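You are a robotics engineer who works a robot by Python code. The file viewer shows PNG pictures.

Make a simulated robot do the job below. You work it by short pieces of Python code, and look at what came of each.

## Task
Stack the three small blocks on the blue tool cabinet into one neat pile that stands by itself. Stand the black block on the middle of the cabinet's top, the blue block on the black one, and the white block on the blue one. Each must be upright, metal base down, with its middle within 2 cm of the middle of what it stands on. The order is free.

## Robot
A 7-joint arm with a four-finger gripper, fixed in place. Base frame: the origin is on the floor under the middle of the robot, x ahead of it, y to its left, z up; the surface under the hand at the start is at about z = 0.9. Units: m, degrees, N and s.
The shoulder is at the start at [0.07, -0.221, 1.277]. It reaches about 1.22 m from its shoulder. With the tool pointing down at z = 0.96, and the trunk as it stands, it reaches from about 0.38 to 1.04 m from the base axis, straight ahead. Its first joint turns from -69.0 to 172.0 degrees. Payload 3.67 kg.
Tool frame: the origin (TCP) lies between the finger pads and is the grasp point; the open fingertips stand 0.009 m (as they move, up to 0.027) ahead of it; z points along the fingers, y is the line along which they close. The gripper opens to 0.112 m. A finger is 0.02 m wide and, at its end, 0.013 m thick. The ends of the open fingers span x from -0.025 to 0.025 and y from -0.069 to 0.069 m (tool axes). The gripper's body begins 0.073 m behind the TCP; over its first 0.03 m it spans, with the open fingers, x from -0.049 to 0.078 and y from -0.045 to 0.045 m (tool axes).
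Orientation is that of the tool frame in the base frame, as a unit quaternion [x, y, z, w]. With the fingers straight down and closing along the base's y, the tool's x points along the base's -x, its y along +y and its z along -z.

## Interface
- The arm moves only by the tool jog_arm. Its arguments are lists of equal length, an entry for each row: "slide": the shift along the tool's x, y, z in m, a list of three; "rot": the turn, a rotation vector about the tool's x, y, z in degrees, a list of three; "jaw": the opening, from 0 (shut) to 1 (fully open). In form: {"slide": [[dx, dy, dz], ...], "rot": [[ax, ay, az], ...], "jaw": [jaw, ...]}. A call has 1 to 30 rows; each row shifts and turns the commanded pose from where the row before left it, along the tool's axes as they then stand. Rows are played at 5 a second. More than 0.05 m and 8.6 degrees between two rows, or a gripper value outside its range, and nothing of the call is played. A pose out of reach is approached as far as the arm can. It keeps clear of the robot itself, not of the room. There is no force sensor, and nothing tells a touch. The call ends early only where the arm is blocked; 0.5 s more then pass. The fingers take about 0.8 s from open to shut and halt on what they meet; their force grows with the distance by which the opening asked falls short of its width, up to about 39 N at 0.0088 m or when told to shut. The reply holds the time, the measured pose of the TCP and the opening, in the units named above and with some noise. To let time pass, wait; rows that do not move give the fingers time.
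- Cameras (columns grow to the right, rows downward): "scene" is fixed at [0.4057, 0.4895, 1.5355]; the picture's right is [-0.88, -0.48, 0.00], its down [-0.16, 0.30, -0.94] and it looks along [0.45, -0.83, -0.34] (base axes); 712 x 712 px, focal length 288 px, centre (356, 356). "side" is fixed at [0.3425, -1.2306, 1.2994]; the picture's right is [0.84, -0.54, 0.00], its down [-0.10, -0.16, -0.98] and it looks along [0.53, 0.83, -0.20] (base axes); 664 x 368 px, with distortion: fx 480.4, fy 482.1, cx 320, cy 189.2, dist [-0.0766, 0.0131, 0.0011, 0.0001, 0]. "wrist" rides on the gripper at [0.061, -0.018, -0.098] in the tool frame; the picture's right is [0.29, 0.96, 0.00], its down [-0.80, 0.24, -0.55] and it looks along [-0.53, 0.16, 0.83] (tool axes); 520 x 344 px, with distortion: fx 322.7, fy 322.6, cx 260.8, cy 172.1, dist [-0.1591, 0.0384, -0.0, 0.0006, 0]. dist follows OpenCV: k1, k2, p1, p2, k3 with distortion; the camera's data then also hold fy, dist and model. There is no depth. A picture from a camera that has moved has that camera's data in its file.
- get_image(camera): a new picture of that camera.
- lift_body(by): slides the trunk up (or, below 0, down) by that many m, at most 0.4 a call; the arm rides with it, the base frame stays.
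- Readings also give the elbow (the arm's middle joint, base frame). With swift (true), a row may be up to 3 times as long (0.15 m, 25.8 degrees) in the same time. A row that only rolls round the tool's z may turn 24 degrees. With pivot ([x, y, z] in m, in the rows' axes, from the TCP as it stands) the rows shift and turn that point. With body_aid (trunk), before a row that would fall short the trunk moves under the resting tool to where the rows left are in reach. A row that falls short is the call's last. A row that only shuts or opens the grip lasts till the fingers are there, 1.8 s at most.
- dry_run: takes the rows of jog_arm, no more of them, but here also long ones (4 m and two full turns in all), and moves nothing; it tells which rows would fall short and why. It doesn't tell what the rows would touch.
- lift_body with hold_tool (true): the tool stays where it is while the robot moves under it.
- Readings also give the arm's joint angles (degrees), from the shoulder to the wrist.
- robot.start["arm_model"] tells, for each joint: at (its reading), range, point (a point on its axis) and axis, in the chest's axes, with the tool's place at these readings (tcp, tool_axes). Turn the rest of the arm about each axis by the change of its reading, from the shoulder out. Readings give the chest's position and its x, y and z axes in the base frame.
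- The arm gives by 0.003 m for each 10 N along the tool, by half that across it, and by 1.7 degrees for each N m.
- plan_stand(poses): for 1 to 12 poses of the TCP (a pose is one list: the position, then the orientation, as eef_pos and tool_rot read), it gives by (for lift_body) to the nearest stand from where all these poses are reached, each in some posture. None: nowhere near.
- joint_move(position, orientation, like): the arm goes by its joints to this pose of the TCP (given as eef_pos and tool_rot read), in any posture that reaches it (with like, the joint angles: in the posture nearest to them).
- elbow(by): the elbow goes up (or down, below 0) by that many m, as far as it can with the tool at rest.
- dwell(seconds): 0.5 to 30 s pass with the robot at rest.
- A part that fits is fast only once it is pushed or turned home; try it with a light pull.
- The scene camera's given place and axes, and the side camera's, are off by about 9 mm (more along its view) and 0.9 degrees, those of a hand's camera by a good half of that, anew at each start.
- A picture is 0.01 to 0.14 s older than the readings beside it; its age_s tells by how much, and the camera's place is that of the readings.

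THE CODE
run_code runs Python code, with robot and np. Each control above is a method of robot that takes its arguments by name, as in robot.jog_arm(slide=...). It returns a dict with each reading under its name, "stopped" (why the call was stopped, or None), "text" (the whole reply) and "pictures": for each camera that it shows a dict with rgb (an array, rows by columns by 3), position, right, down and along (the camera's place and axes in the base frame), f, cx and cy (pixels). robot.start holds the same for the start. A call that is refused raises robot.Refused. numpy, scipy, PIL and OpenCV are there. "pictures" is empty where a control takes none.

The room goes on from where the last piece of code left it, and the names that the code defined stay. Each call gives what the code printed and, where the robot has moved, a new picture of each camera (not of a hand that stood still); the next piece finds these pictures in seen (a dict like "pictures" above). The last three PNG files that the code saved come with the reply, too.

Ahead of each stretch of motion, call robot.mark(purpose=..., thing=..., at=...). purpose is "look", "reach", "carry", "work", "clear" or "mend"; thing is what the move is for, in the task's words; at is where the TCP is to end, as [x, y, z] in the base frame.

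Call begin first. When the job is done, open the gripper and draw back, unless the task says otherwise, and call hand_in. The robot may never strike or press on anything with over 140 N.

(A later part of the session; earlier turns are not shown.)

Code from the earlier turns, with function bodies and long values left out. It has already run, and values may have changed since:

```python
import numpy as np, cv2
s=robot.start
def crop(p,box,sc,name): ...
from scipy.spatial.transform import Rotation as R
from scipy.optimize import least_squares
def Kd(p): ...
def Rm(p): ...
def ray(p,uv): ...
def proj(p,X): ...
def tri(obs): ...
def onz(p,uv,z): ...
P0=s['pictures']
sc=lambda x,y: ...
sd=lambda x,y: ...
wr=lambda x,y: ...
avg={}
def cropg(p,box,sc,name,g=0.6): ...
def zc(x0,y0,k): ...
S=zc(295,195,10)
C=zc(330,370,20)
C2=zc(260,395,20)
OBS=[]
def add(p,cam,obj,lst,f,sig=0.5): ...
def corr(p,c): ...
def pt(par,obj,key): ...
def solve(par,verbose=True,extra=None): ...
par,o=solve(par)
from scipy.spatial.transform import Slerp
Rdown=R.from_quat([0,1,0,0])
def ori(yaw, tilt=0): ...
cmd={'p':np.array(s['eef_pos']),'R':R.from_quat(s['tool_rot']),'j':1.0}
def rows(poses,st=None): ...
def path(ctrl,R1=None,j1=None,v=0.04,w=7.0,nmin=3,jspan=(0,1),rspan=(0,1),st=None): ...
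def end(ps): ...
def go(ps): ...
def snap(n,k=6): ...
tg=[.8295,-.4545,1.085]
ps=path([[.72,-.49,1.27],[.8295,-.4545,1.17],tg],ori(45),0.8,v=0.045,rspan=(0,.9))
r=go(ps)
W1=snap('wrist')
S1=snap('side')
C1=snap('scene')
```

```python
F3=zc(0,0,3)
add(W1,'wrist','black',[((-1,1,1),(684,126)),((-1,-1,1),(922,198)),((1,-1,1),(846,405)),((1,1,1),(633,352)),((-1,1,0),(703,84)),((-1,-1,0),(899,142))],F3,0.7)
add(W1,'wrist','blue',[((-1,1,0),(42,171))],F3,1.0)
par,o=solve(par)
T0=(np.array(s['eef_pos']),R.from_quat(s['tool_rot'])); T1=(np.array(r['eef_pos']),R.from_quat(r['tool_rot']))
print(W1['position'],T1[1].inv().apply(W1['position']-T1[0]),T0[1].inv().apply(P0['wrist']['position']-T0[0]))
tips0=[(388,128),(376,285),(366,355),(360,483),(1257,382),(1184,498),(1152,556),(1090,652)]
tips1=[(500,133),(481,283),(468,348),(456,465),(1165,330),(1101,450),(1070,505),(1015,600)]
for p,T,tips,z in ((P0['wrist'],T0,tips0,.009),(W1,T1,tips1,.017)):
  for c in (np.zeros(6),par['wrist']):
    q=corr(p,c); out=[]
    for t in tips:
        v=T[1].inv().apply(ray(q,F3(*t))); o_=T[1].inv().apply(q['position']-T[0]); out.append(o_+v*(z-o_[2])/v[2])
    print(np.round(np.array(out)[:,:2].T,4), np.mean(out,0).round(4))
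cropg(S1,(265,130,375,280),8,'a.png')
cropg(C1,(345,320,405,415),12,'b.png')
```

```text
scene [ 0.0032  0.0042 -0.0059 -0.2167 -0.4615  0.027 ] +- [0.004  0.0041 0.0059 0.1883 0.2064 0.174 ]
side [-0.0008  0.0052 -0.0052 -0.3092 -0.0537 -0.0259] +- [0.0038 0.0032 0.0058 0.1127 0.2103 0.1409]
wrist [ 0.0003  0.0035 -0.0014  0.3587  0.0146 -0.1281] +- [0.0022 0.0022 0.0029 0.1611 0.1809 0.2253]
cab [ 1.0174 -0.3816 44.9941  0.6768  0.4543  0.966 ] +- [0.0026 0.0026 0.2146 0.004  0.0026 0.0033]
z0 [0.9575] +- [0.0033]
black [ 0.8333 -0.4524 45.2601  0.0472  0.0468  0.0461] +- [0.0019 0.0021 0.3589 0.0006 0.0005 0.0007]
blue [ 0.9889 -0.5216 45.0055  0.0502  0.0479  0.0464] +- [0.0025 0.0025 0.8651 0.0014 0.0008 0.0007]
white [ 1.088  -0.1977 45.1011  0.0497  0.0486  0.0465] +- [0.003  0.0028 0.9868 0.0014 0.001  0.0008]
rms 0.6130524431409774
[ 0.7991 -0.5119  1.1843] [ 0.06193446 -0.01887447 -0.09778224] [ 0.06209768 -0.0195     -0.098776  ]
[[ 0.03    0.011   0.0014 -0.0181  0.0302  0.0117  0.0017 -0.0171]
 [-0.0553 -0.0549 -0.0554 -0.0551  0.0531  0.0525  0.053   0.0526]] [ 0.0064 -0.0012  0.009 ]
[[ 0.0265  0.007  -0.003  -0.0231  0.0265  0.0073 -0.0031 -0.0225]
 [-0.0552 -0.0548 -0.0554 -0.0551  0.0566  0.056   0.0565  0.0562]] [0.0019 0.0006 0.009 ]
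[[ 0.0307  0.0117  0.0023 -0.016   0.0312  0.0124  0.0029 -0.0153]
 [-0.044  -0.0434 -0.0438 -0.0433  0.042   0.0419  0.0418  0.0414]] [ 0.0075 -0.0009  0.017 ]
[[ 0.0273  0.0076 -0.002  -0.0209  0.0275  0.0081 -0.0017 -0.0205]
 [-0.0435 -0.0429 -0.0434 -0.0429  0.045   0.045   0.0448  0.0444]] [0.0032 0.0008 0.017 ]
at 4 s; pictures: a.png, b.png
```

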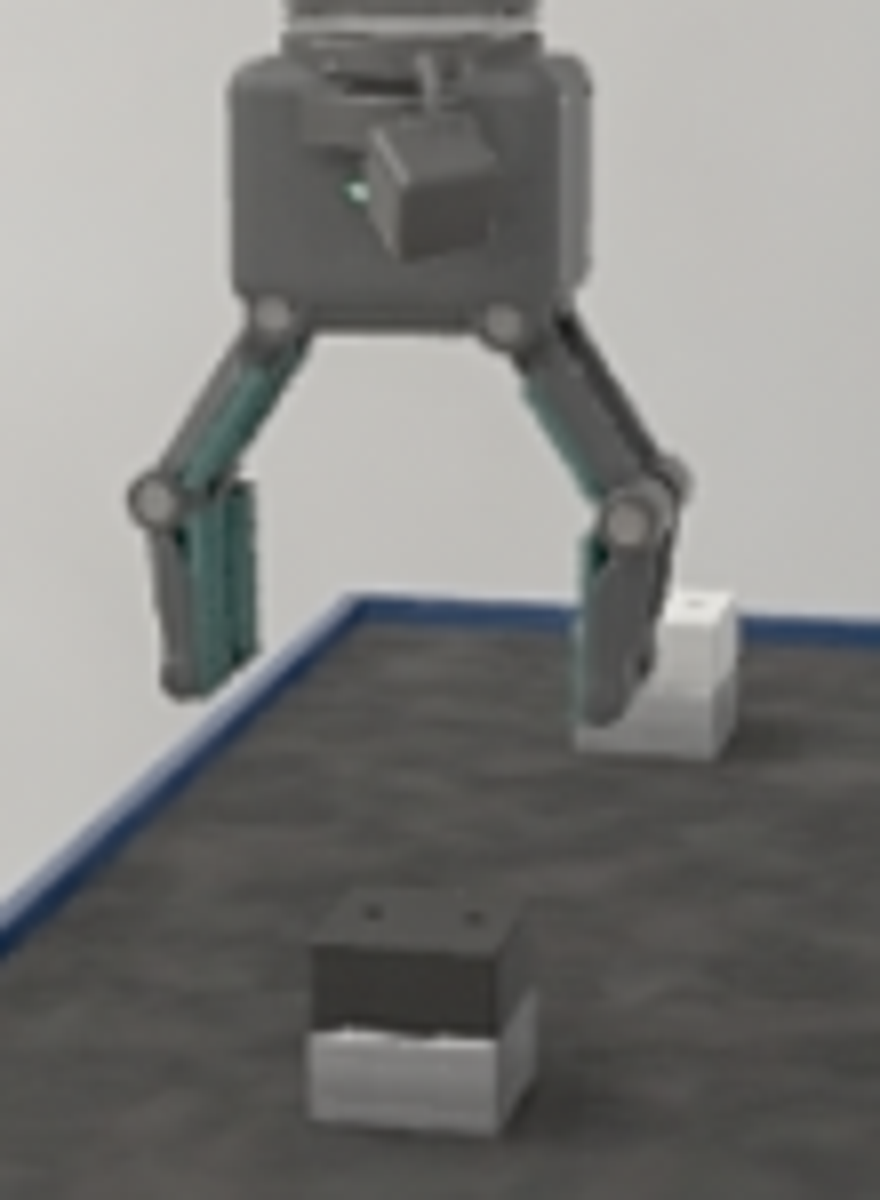

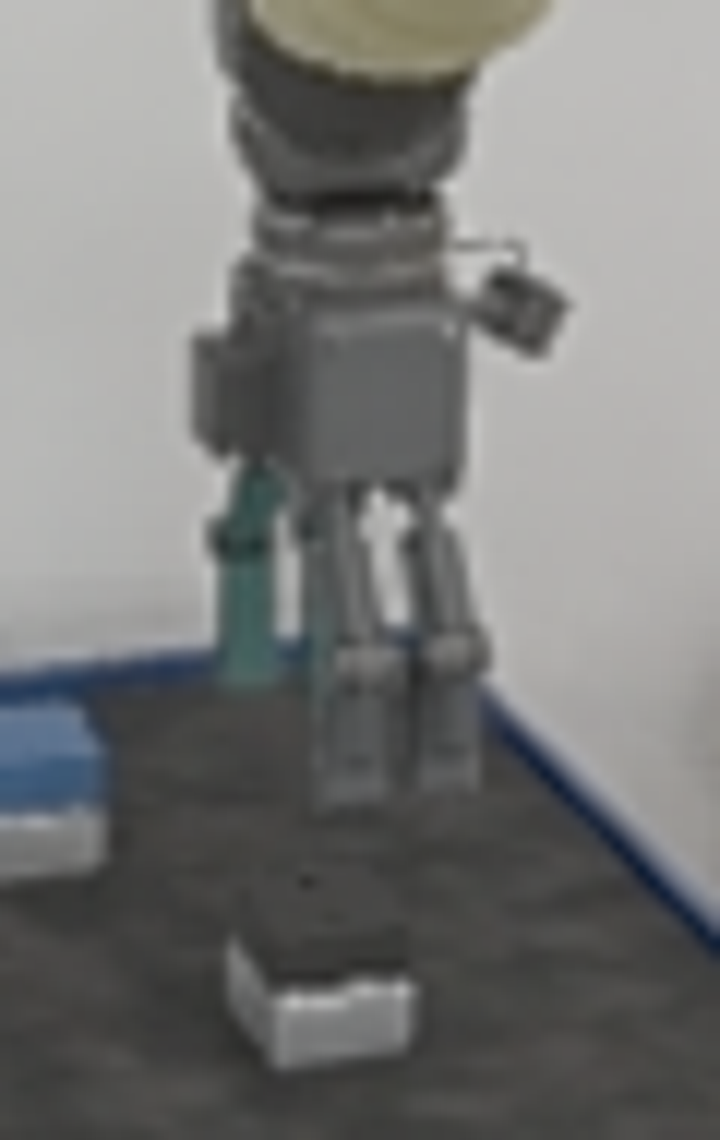

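```python
_pt=pt
def pt(par,obj,key):
    if obj=='tip':
        T,x,y,i=key; z=0.009 if i is None else par['tip'][i]
        return T[0]+T[1].apply([x,y,z])
    return _pt(par,obj,key)
par['tip']=np.array([0.019])
def Tof(p): # tool pose that belongs to a wrist picture
    M0=Rm(P0['wrist'])@T0[1].as_matrix(); Rt=R.from_matrix(Rm(p).T@M0)
    return (p['position']-Rt.apply(camoff),Rt)
camoff=np.array([0.0615,-0.0185,-0.098])
xs=[.0247,.005,-.005,-.0247]
for p,tips,h,i in ((P0['wrist'],tips0,.056,None),(W1,tips1,.045,0)):
    T=Tof(p); print(T[0],T[1].as_quat())
    add(p,'wrist','tip',[((T,xs[k%4],h*(-1 if k<4 else 1),i),t) for k,t in enumerate(tips)],F3,2.0)
T1=Tof(W1)
add(S1,'side','tip',[((T1,.025,.045,0),(200,697)),((T1,-.025,.045,0),(258,652)),((T1,.025,-.045,0),(578,722))],zc(265,130,8),0.8)
add(C1,'scene','tip',[((T1,-.025,-.045,0),(222,690)),((T1,-.005,-.045,0),(280,684)),((T1,-.025,.057,0),(320,810)),((T1,.025,.057,0),(482,792))],zc(345,320,12),0.6)
add(P0['side'],'side','tip',[((T0,.025,.056,None),(450,806)),((T0,.025,-.067,None),(530,835)),((T0,-.025,-.067,None),(862,825))],zc(10,0,7),1.2)
add(P0['scene'],'scene','tip',[((T0,-.025,.067,None),(150,795)),((T0,.025,.067,None),(347,815))],zc(475,270,12),0.7)
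par,o=solve(par)
def showres(sel=None):
    for p,cam,obj,key,uv,sig in OBS:
        if sel is None or sel(p,cam,obj): print(cam,obj,key if obj!='tip' else key[1:],np.round(proj(corr(p,par[cam]),pt(par,obj,key))[0]-uv,1))
showres(lambda p,c,o:o=='tip' or c=='wrist')
```

```text
[ 0.42750388 -0.5974      1.2891772 ] [-0.         0.9999995 -0.        -0.001    ]
[ 0.8294768  -0.4555349   1.08617393] [-0.38202342  0.92415212 -0.00054034 -0.0008278 ]
scene [ 0.005   0.0048 -0.0033 -0.3803 -0.3742 -0.1128] +- [0.0038 0.0032 0.0031 0.1612 0.1877 0.1235]
side [ 0.0013 -0.0004 -0.0081 -0.1712 -0.0479 -0.1398] +- [0.0027 0.0014 0.0021 0.0879 0.1647 0.1193]
wrist [-0.0017  0.0044 -0.0026  0.4848 -0.0354 -0.1307] +- [0.0004 0.0004 0.0005 0.1063 0.1094 0.1542]
cab [ 1.0184 -0.3835 44.9709  0.6756  0.4552  0.9688] +- [0.0011 0.0012 0.1785 0.0024 0.0016 0.0012]
z0 [0.96] +- [0.001]
black [ 0.835  -0.4532 45.2585  0.0468  0.0466  0.0464] +- [0.0003 0.0004 0.3212 0.0004 0.0004 0.0006]
blue [ 0.9905 -0.5228 44.8147  0.0493  0.0476  0.0466] +- [0.0009 0.0008 0.8646 0.0014 0.0008 0.0007]
white [ 1.089  -0.1998 45.0121  0.0496  0.0486  0.0466] +- [0.0012 0.0015 0.9812 0.0014 0.001  0.0008]
tip [0.0179] +- [0.0007]
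rms 0.6142172767175795
wrist cab (-1, -1, 1) [-0.   0.8]
wrist black (-1, -1, 0) [-0.1 -0.1]
wrist black (-1, 1, 0) [ 0.8 -0.3]
wrist black (1, -1, 0) [-0.   0.4]
wrist black (-1, 1, 1) [0.2 0.2]
wrist black (-1, -1, 1) [ 0.7 -0.4]
wrist black (1, -1, 1) [0.3 0.6]
wrist black (1, 1, 1) [-0.5 -0.4]
wrist black (-1, 1, 0) [-0.1 -0.1]
wrist black (-1, -1, 0) [-0.3  0. ]
wrist blue (-1, 1, 0) [-0.8 -0.5]
wrist tip (0.0247, -0.056, None) [0.6 0.4]
wrist tip (0.005, -0.056, None) [-0.4  0.1]
wrist tip (-0.005, -0.056, None) [1.1 0.4]
wrist tip (-0.0247, -0.056, None) [ 0.4 -1. ]
wrist tip (0.0247, 0.056, None) [-0.9 -0.1]
wrist tip (0.005, 0.056, None) [-0.3  0.9]
wrist tip (-0.005, 0.056, None) [-0.7 -0.3]
wrist tip (-0.0247, 0.056, None) [-0.2 -0.1]
wrist tip (0.0247, -0.045, 0) [0.6 0.8]
wrist tip (0.005, -0.045, 0) [-0.5 -0.6]
wrist tip (-0.005, -0.045, 0) [ 0.7 -0. ]
wrist tip (-0.0247, -0.045, 0) [-0.4  0.2]
wrist tip (0.0247, 0.045, 0) [-1.1  0.2]
wrist tip (0.005, 0.045, 0) [-0.8 -0.3]
wrist tip (-0.005, 0.045, 0) [-0.3 -0.4]
wrist tip (-0.0247, 0.045, 0) [0.2 0.4]
side tip (0.025, 0.045, 0) [1.  0.3]
side tip (-0.025, 0.045, 0) [0.5 0. ]
side tip (0.025, -0.045, 0) [-0.8 -0.4]
scene tip (-0.025, -0.045, 0) [ 0.5 -0.3]
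scene tip (-0.005, -0.045, 0) [ 0.4 -0.4]
scene tip (-0.025, 0.057, 0) [0.9 0.1]
scene tip (0.025, 0.057, 0) [-0.1 -0. ]
side tip (0.025, 0.056, None) [ 0.1 -0.1]
side tip (0.025, -0.067, None) [ 0.1 -1. ]
side tip (-0.025, -0.067, None) [-0.3 -1.1]
scene tip (-0.025, 0.067, None) [-0.1  0.2]
scene tip (0.025, 0.067, None) [0.2 0.4]
at 4 s; pictures: none, as the robot has not moved
```

```python
tg=[.835,-.4530,.994]
robot.mark(purpose='reach',thing='black block',at=tg)
ps=path([[.835,-.453,1.05],tg],ori(45),0.72,v=0.03)
ps+=[(np.array(tg),ori(45),0.72),(np.array(tg),ori(45),0.3)]
r=go(ps)
W2=snap('wrist'); S2=snap('side'); C2_=snap('scene')
cropg(W2,(0,0,520,344),3,'a.png',0.7)
cropg(S2,(265,190,375,290),10,'b.png')
```

```text
time_s: 6.7
eef_pos: [0.8337, -0.4535, 0.9942]
tool_rot: [-0.382, 0.924, 0.001, -0.001]
opening: 0.0481
joint angles: [117.1, -7.2, -37.9, 82.5, -132.0, 53.0, 87.5]
elbow: [0.545, -0.178, 1.4901]
joints allow a turn about the tool's z of: [90.0, -280.0]
trunk travel left (down, up): [-0.725, 0.115]
chest position: [0.0009, -0.0011, 1.2765]
chest axes: [[1.0, 0.0, -0.0005], [0.0, 1.0, 0.0005], [0.0005, -0.0005, 1.0]]
stopped None err [-0.0013 -0.0005  0.0002] [-0.15  0.06  0.08]
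at 7 s; pictures: scene, wrist, side, a.png, b.png
```

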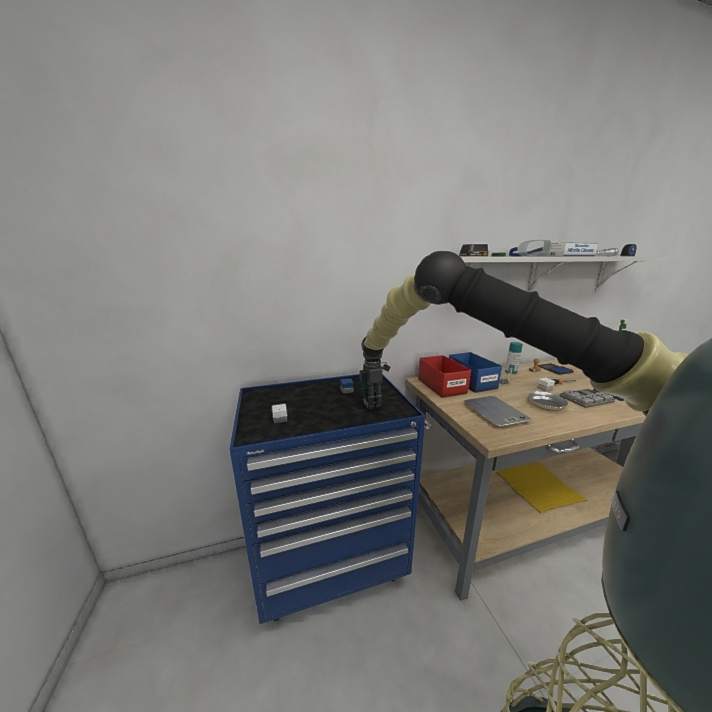

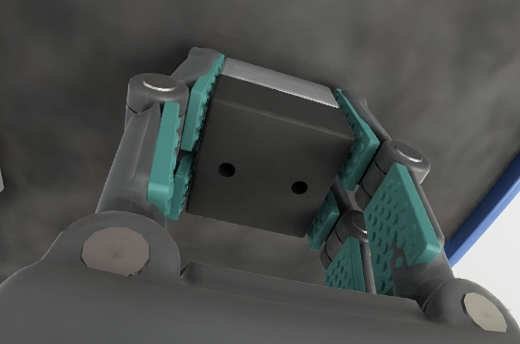

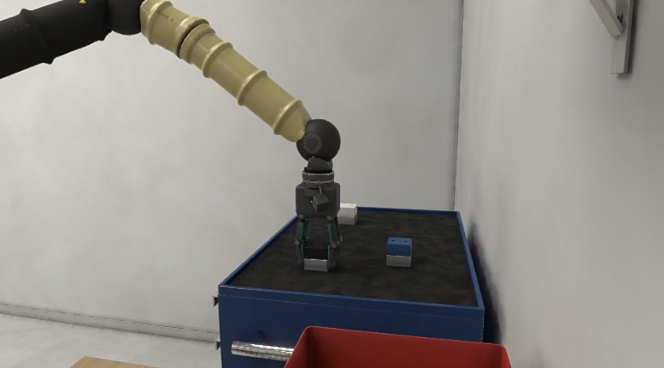

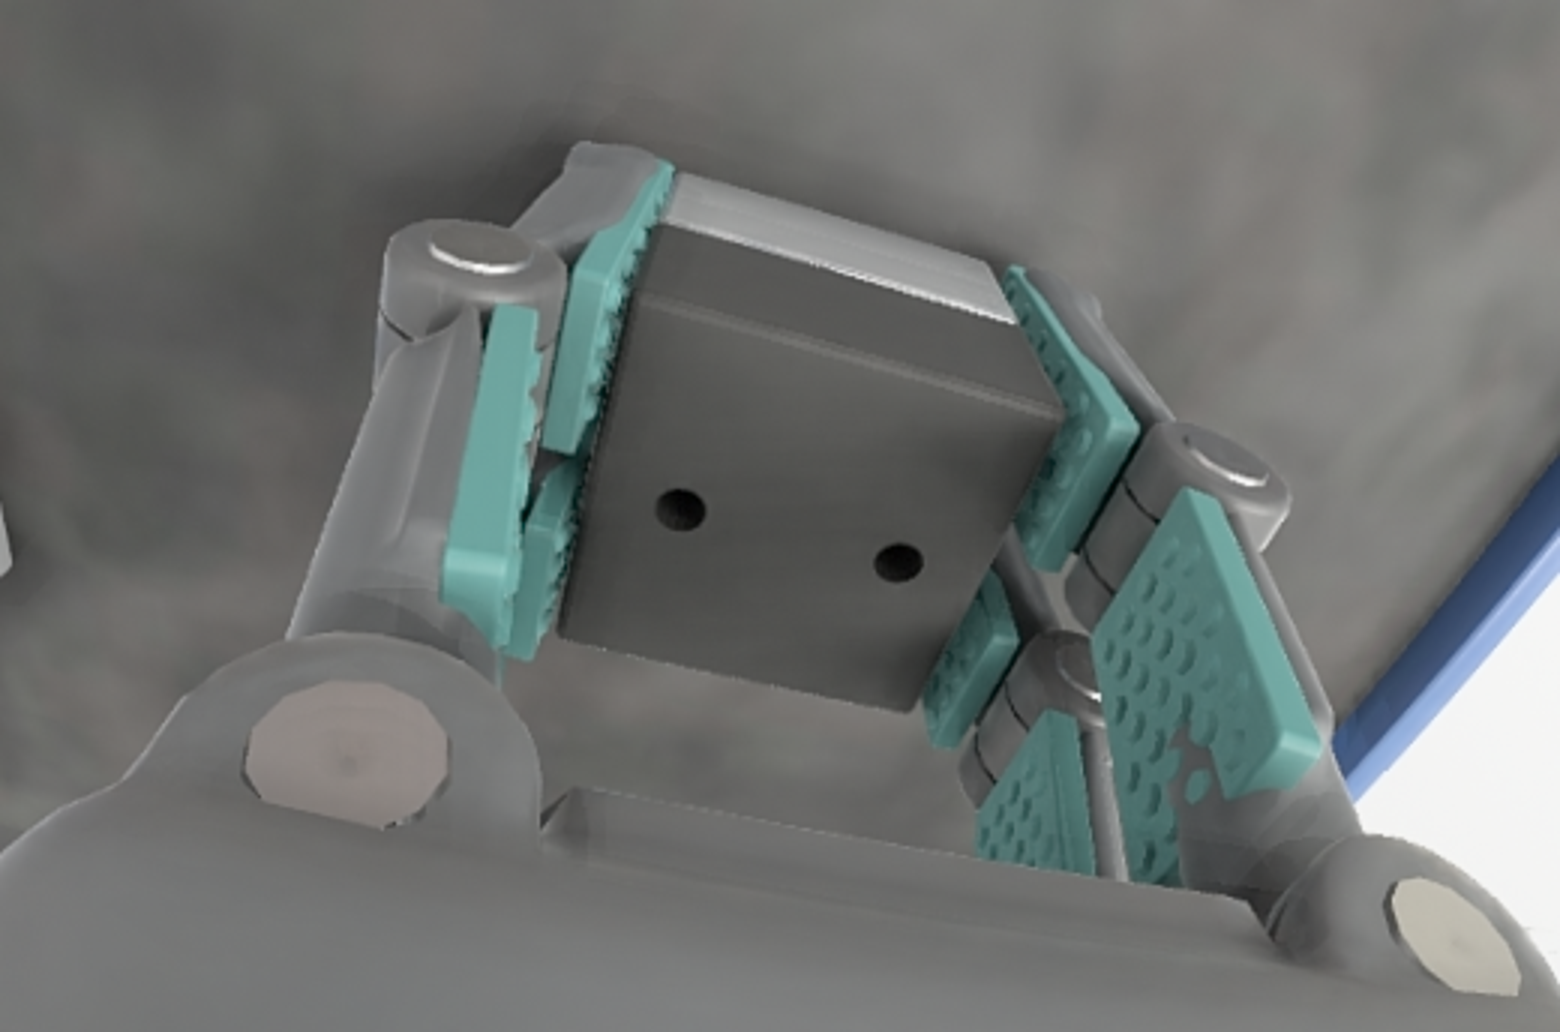

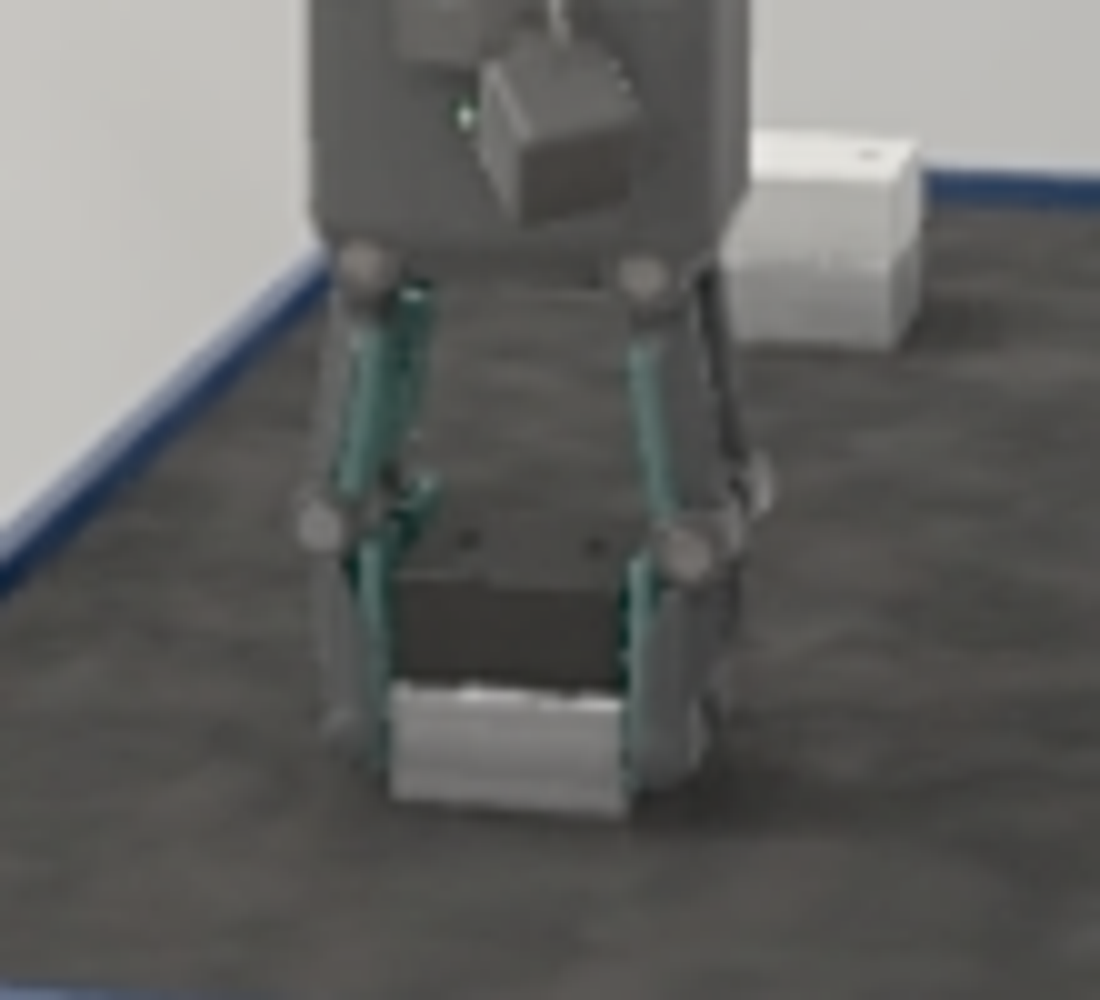

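```python
print(Tof(W2)[0])
mid=np.array([1.0184,-.3835])
tg=[mid[0]-.0003,mid[1],.9938]
robot.mark(purpose='carry',thing='black block',at=tg)
p0=cmd['p']
ps=path([[p0[0],p0[1],1.06],[p0[0]+.03,p0[1]+.01,1.05],[tg[0]-.01,tg[1],1.05],[tg[0],tg[1],1.06],[tg[0],tg[1],1.003]],v=0.032)
ps+=[(np.array([tg[0],tg[1],z]),ori(45),0.3) for z in (.9985,.9955,tg[2])]
print(len(ps),np.round([p[0] for p in ps],3))
r=go(ps)
W3=snap('wrist'); S3=snap('side'); C3=snap('scene')
print(Tof(W3)[0])
cropg(W3,(0,0,520,344),3,'a.png',0.7)
cropg(S3,(315,170,425,275),10,'b.png')
```

```text
[ 0.83308573 -0.45439085  0.99425958]
14 [[ 0.835 -0.453  1.   ]
 [ 0.837 -0.452  1.017]
 [ 0.854 -0.446  1.037]
 [ 0.882 -0.435  1.046]
 [ 0.911 -0.424  1.049]
 [ 0.94  -0.412  1.05 ]
 [ 0.969 -0.401  1.049]
 [ 0.997 -0.39   1.044]
 [ 1.016 -0.384  1.025]
 [ 1.018 -0.384  1.009]
 [ 1.018 -0.384  1.003]
 [ 1.018 -0.384  0.998]
 [ 1.018 -0.384  0.996]
 [ 1.018 -0.384  0.994]]
time_s: 9.8
eef_pos: [1.0171, -0.3825, 0.9961]
tool_rot: [-0.381, 0.925, 0.001, 0.001]
opening: 0.0481
joint angles: [100.9, -3.6, -42.5, 40.9, -134.5, 71.0, 110.3]
elbow: [0.5842, -0.2151, 1.3507]
joints allow a turn about the tool's z of: [60.0, -290.0]
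trunk travel left (down, up): [-0.725, 0.115]
chest position: [-0.0005, -0.0005, 1.278]
chest axes: [[1.0, 0.0, -0.0005], [0.0, 1.0, 0.0004], [0.0005, -0.0004, 1.0]]
stopped None err [-0.001   0.001   0.0023] [-0.06 -0.15  0.23]
[ 1.01728074 -0.38340118  0.99632555]
at 10 s; pictures: scene, wrist, side, a.png, b.png
```

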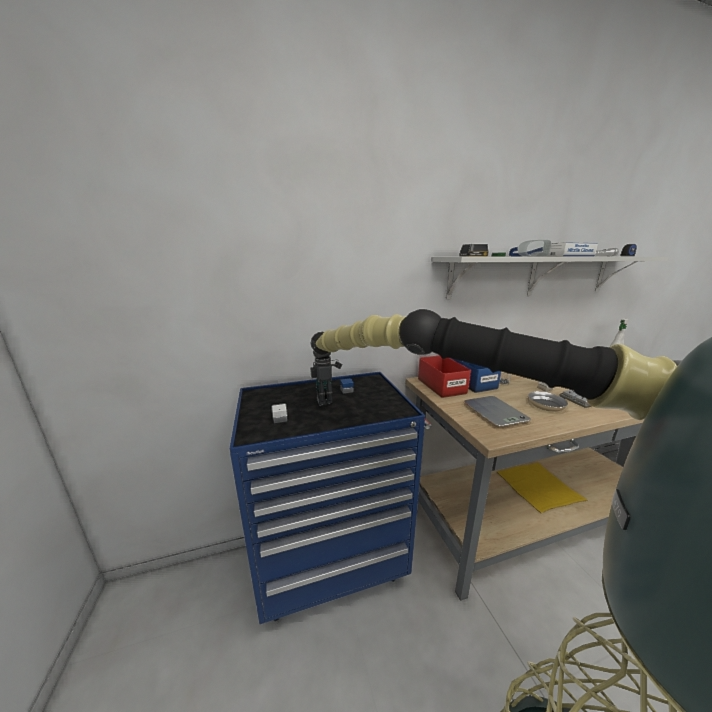

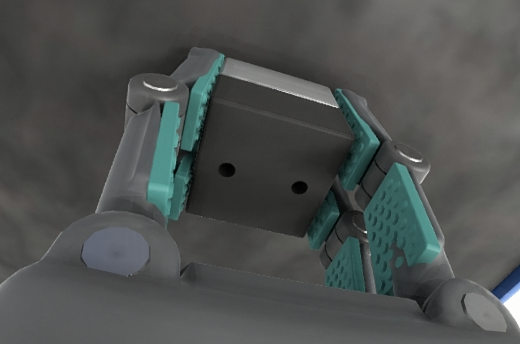

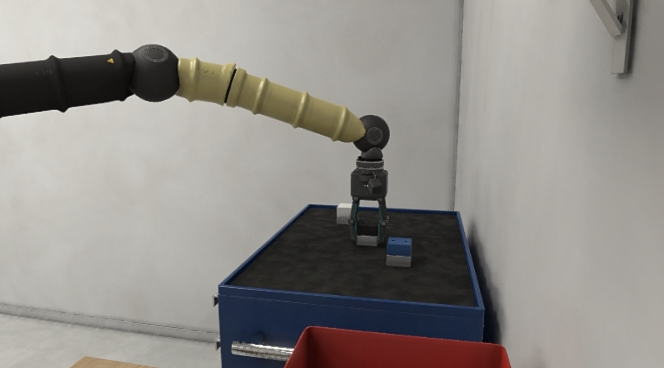

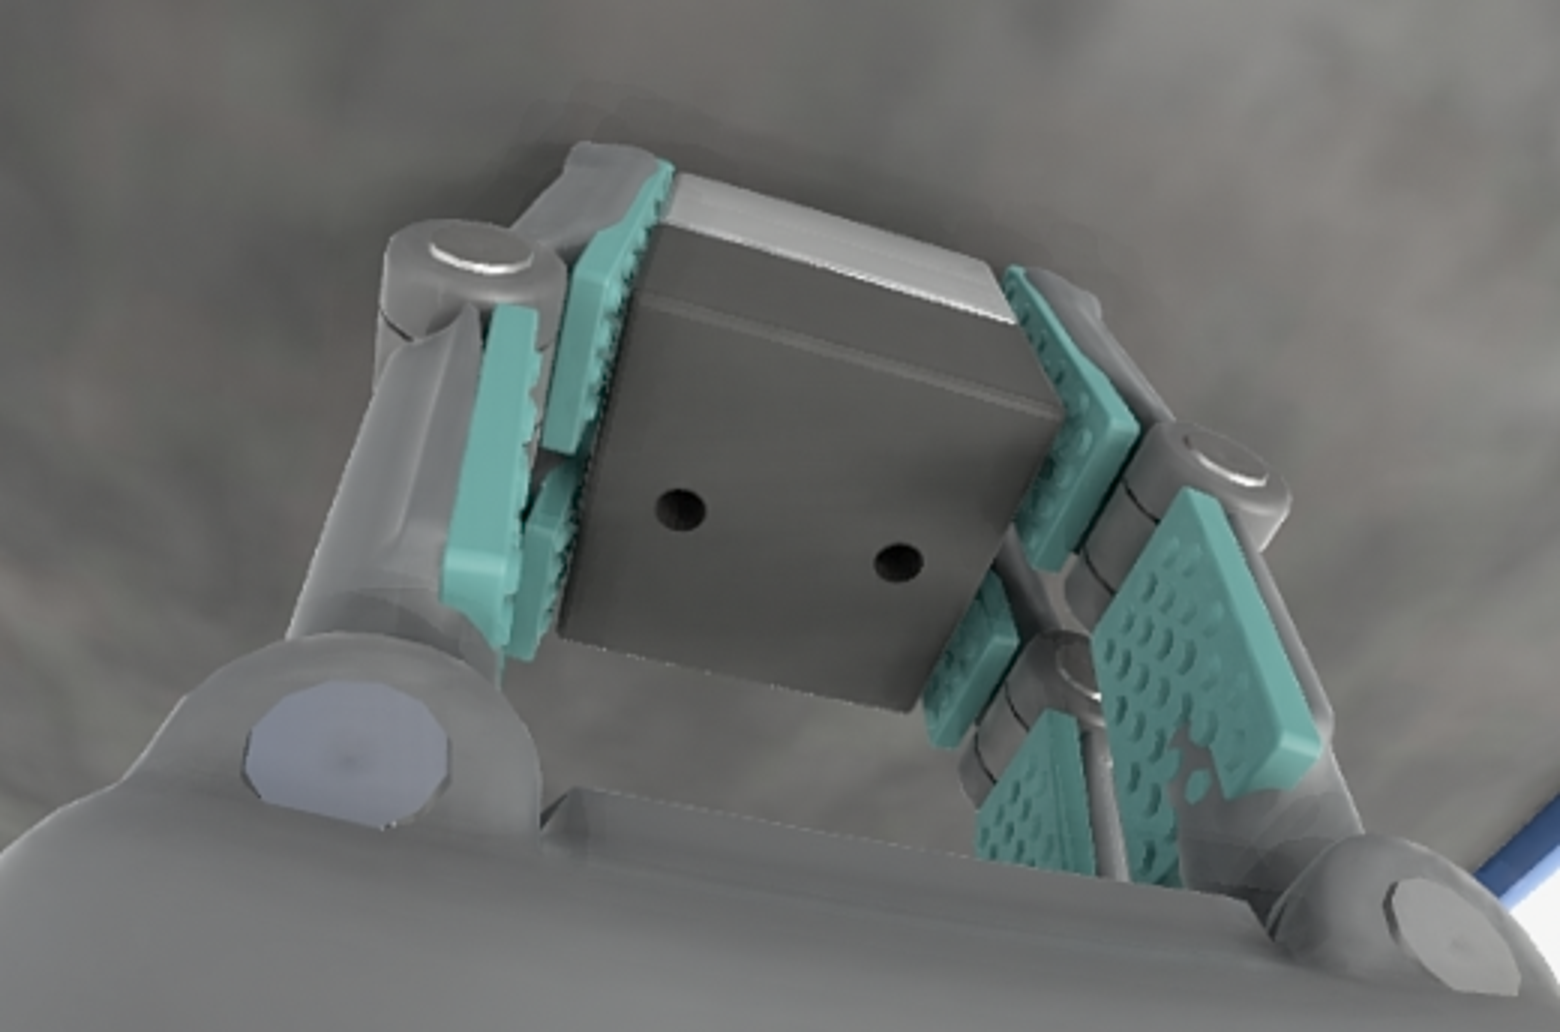

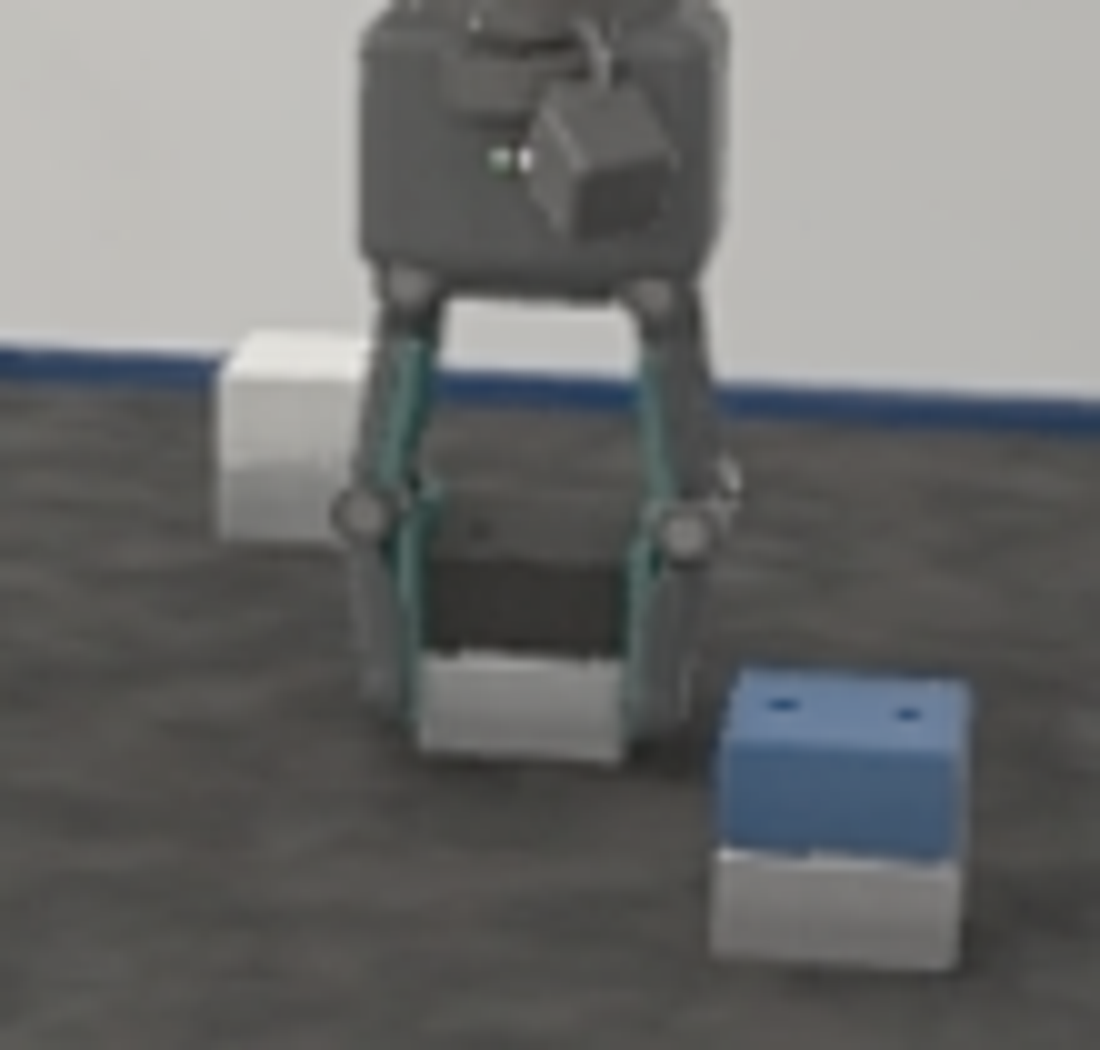

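```python
q=cmd['p']+[0.0005,0,-.0026]
robot.mark(purpose='carry',thing='black block',at=list(q))
r=go([(q,ori(45),0.3)])
robot.mark(purpose='clear',thing='black block',at=[q[0],q[1],1.045])
r=go([(q,ori(45),0.72)])
W4=snap('wrist')
tg=[.9905,-.5228,1.065]
robot.mark(purpose='reach',thing='blue block',at=tg)
ps=path([[q[0],q[1],1.07],[q[0],q[1],1.10],[tg[0],tg[1]+.02,1.10],tg],v=0.035)
print(np.round([p[0] for p in ps],3))
r=go(ps)
W5=snap('wrist'); S5=snap('side'); C5=snap('scene')
cropg(W4,(0,0,520,344),3,'a.png',0.7)
cropg(W5,(0,0,520,344),3,'b.png',0.7)
cropg(S5,(325,170,435,275),10,'c.png')
```

```text
time_s: 10.2
eef_pos: [1.0173, -0.3838, 0.9928]
tool_rot: [-0.382, 0.924, 0.0, 0.0]
opening: 0.0481
joint angles: [100.7, -3.6, -42.6, 40.9, -134.5, 70.8, 110.3]
elbow: [0.5886, -0.2167, 1.3491]
joints allow a turn about the tool's z of: [60.0, -290.0]
trunk travel left (down, up): [-0.725, 0.115]
chest position: [-0.0008, -0.0004, 1.278]
chest axes: [[1.0, 0.0, -0.0002], [0.0, 1.0, 0.0004], [0.0002, -0.0004, 1.0]]
stopped None err [-0.0013 -0.0003  0.0016] [0.   0.   0.08]
time_s: 11.0
eef_pos: [1.0169, -0.3832, 0.9931]
tool_rot: [-0.382, 0.924, 0.0, 0.0]
opening: 0.0806
joint angles: [100.6, -3.6, -42.6, 40.8, -134.4, 70.8, 110.3]
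elbow: [0.5849, -0.2143, 1.3476]
joints allow a turn about the tool's z of: [60.0, -290.0]
trunk travel left (down, up): [-0.725, 0.115]
chest position: [-0.0009, -0.0003, 1.278]
chest axes: [[1.0, 0.0, -0.0002], [0.0, 1.0, 0.0003], [0.0002, -0.0003, 1.0]]
stopped None err [-0.0017  0.0003  0.0019] [0.   0.   0.08]
[[ 1.019 -0.384  0.998]
 [ 1.018 -0.384  1.02 ]
 [ 1.017 -0.389  1.052]
 [ 1.013 -0.408  1.077]
 [ 1.006 -0.438  1.087]
 [ 1.    -0.47   1.088]
 [ 0.994 -0.5    1.081]
 [ 0.991 -0.518  1.071]
 [ 0.99  -0.523  1.065]]
time_s: 13.2
eef_pos: [0.9923, -0.5244, 1.0668]
tool_rot: [-0.382, 0.924, 0.001, 0.0]
opening: 0.0806
joint angles: [104.2, 5.7, -44.4, 37.7, -137.0, 76.1, 103.7]
elbow: [0.5751, -0.3007, 1.3807]
joints allow a turn about the tool's z of: [70.0, -280.0]
trunk travel left (down, up): [-0.725, 0.115]
chest position: [0.0004, 0.0, 1.278]
chest axes: [[1.0, 0.0001, -0.0003], [-0.0001, 1.0, 0.0004], [0.0003, -0.0004, 1.0]]
stopped None err [ 0.0018 -0.0016  0.0018] [-0.11 -0.04  0.08]
at 13 s; pictures: scene, wrist, side, a.png, b.png, c.png
```

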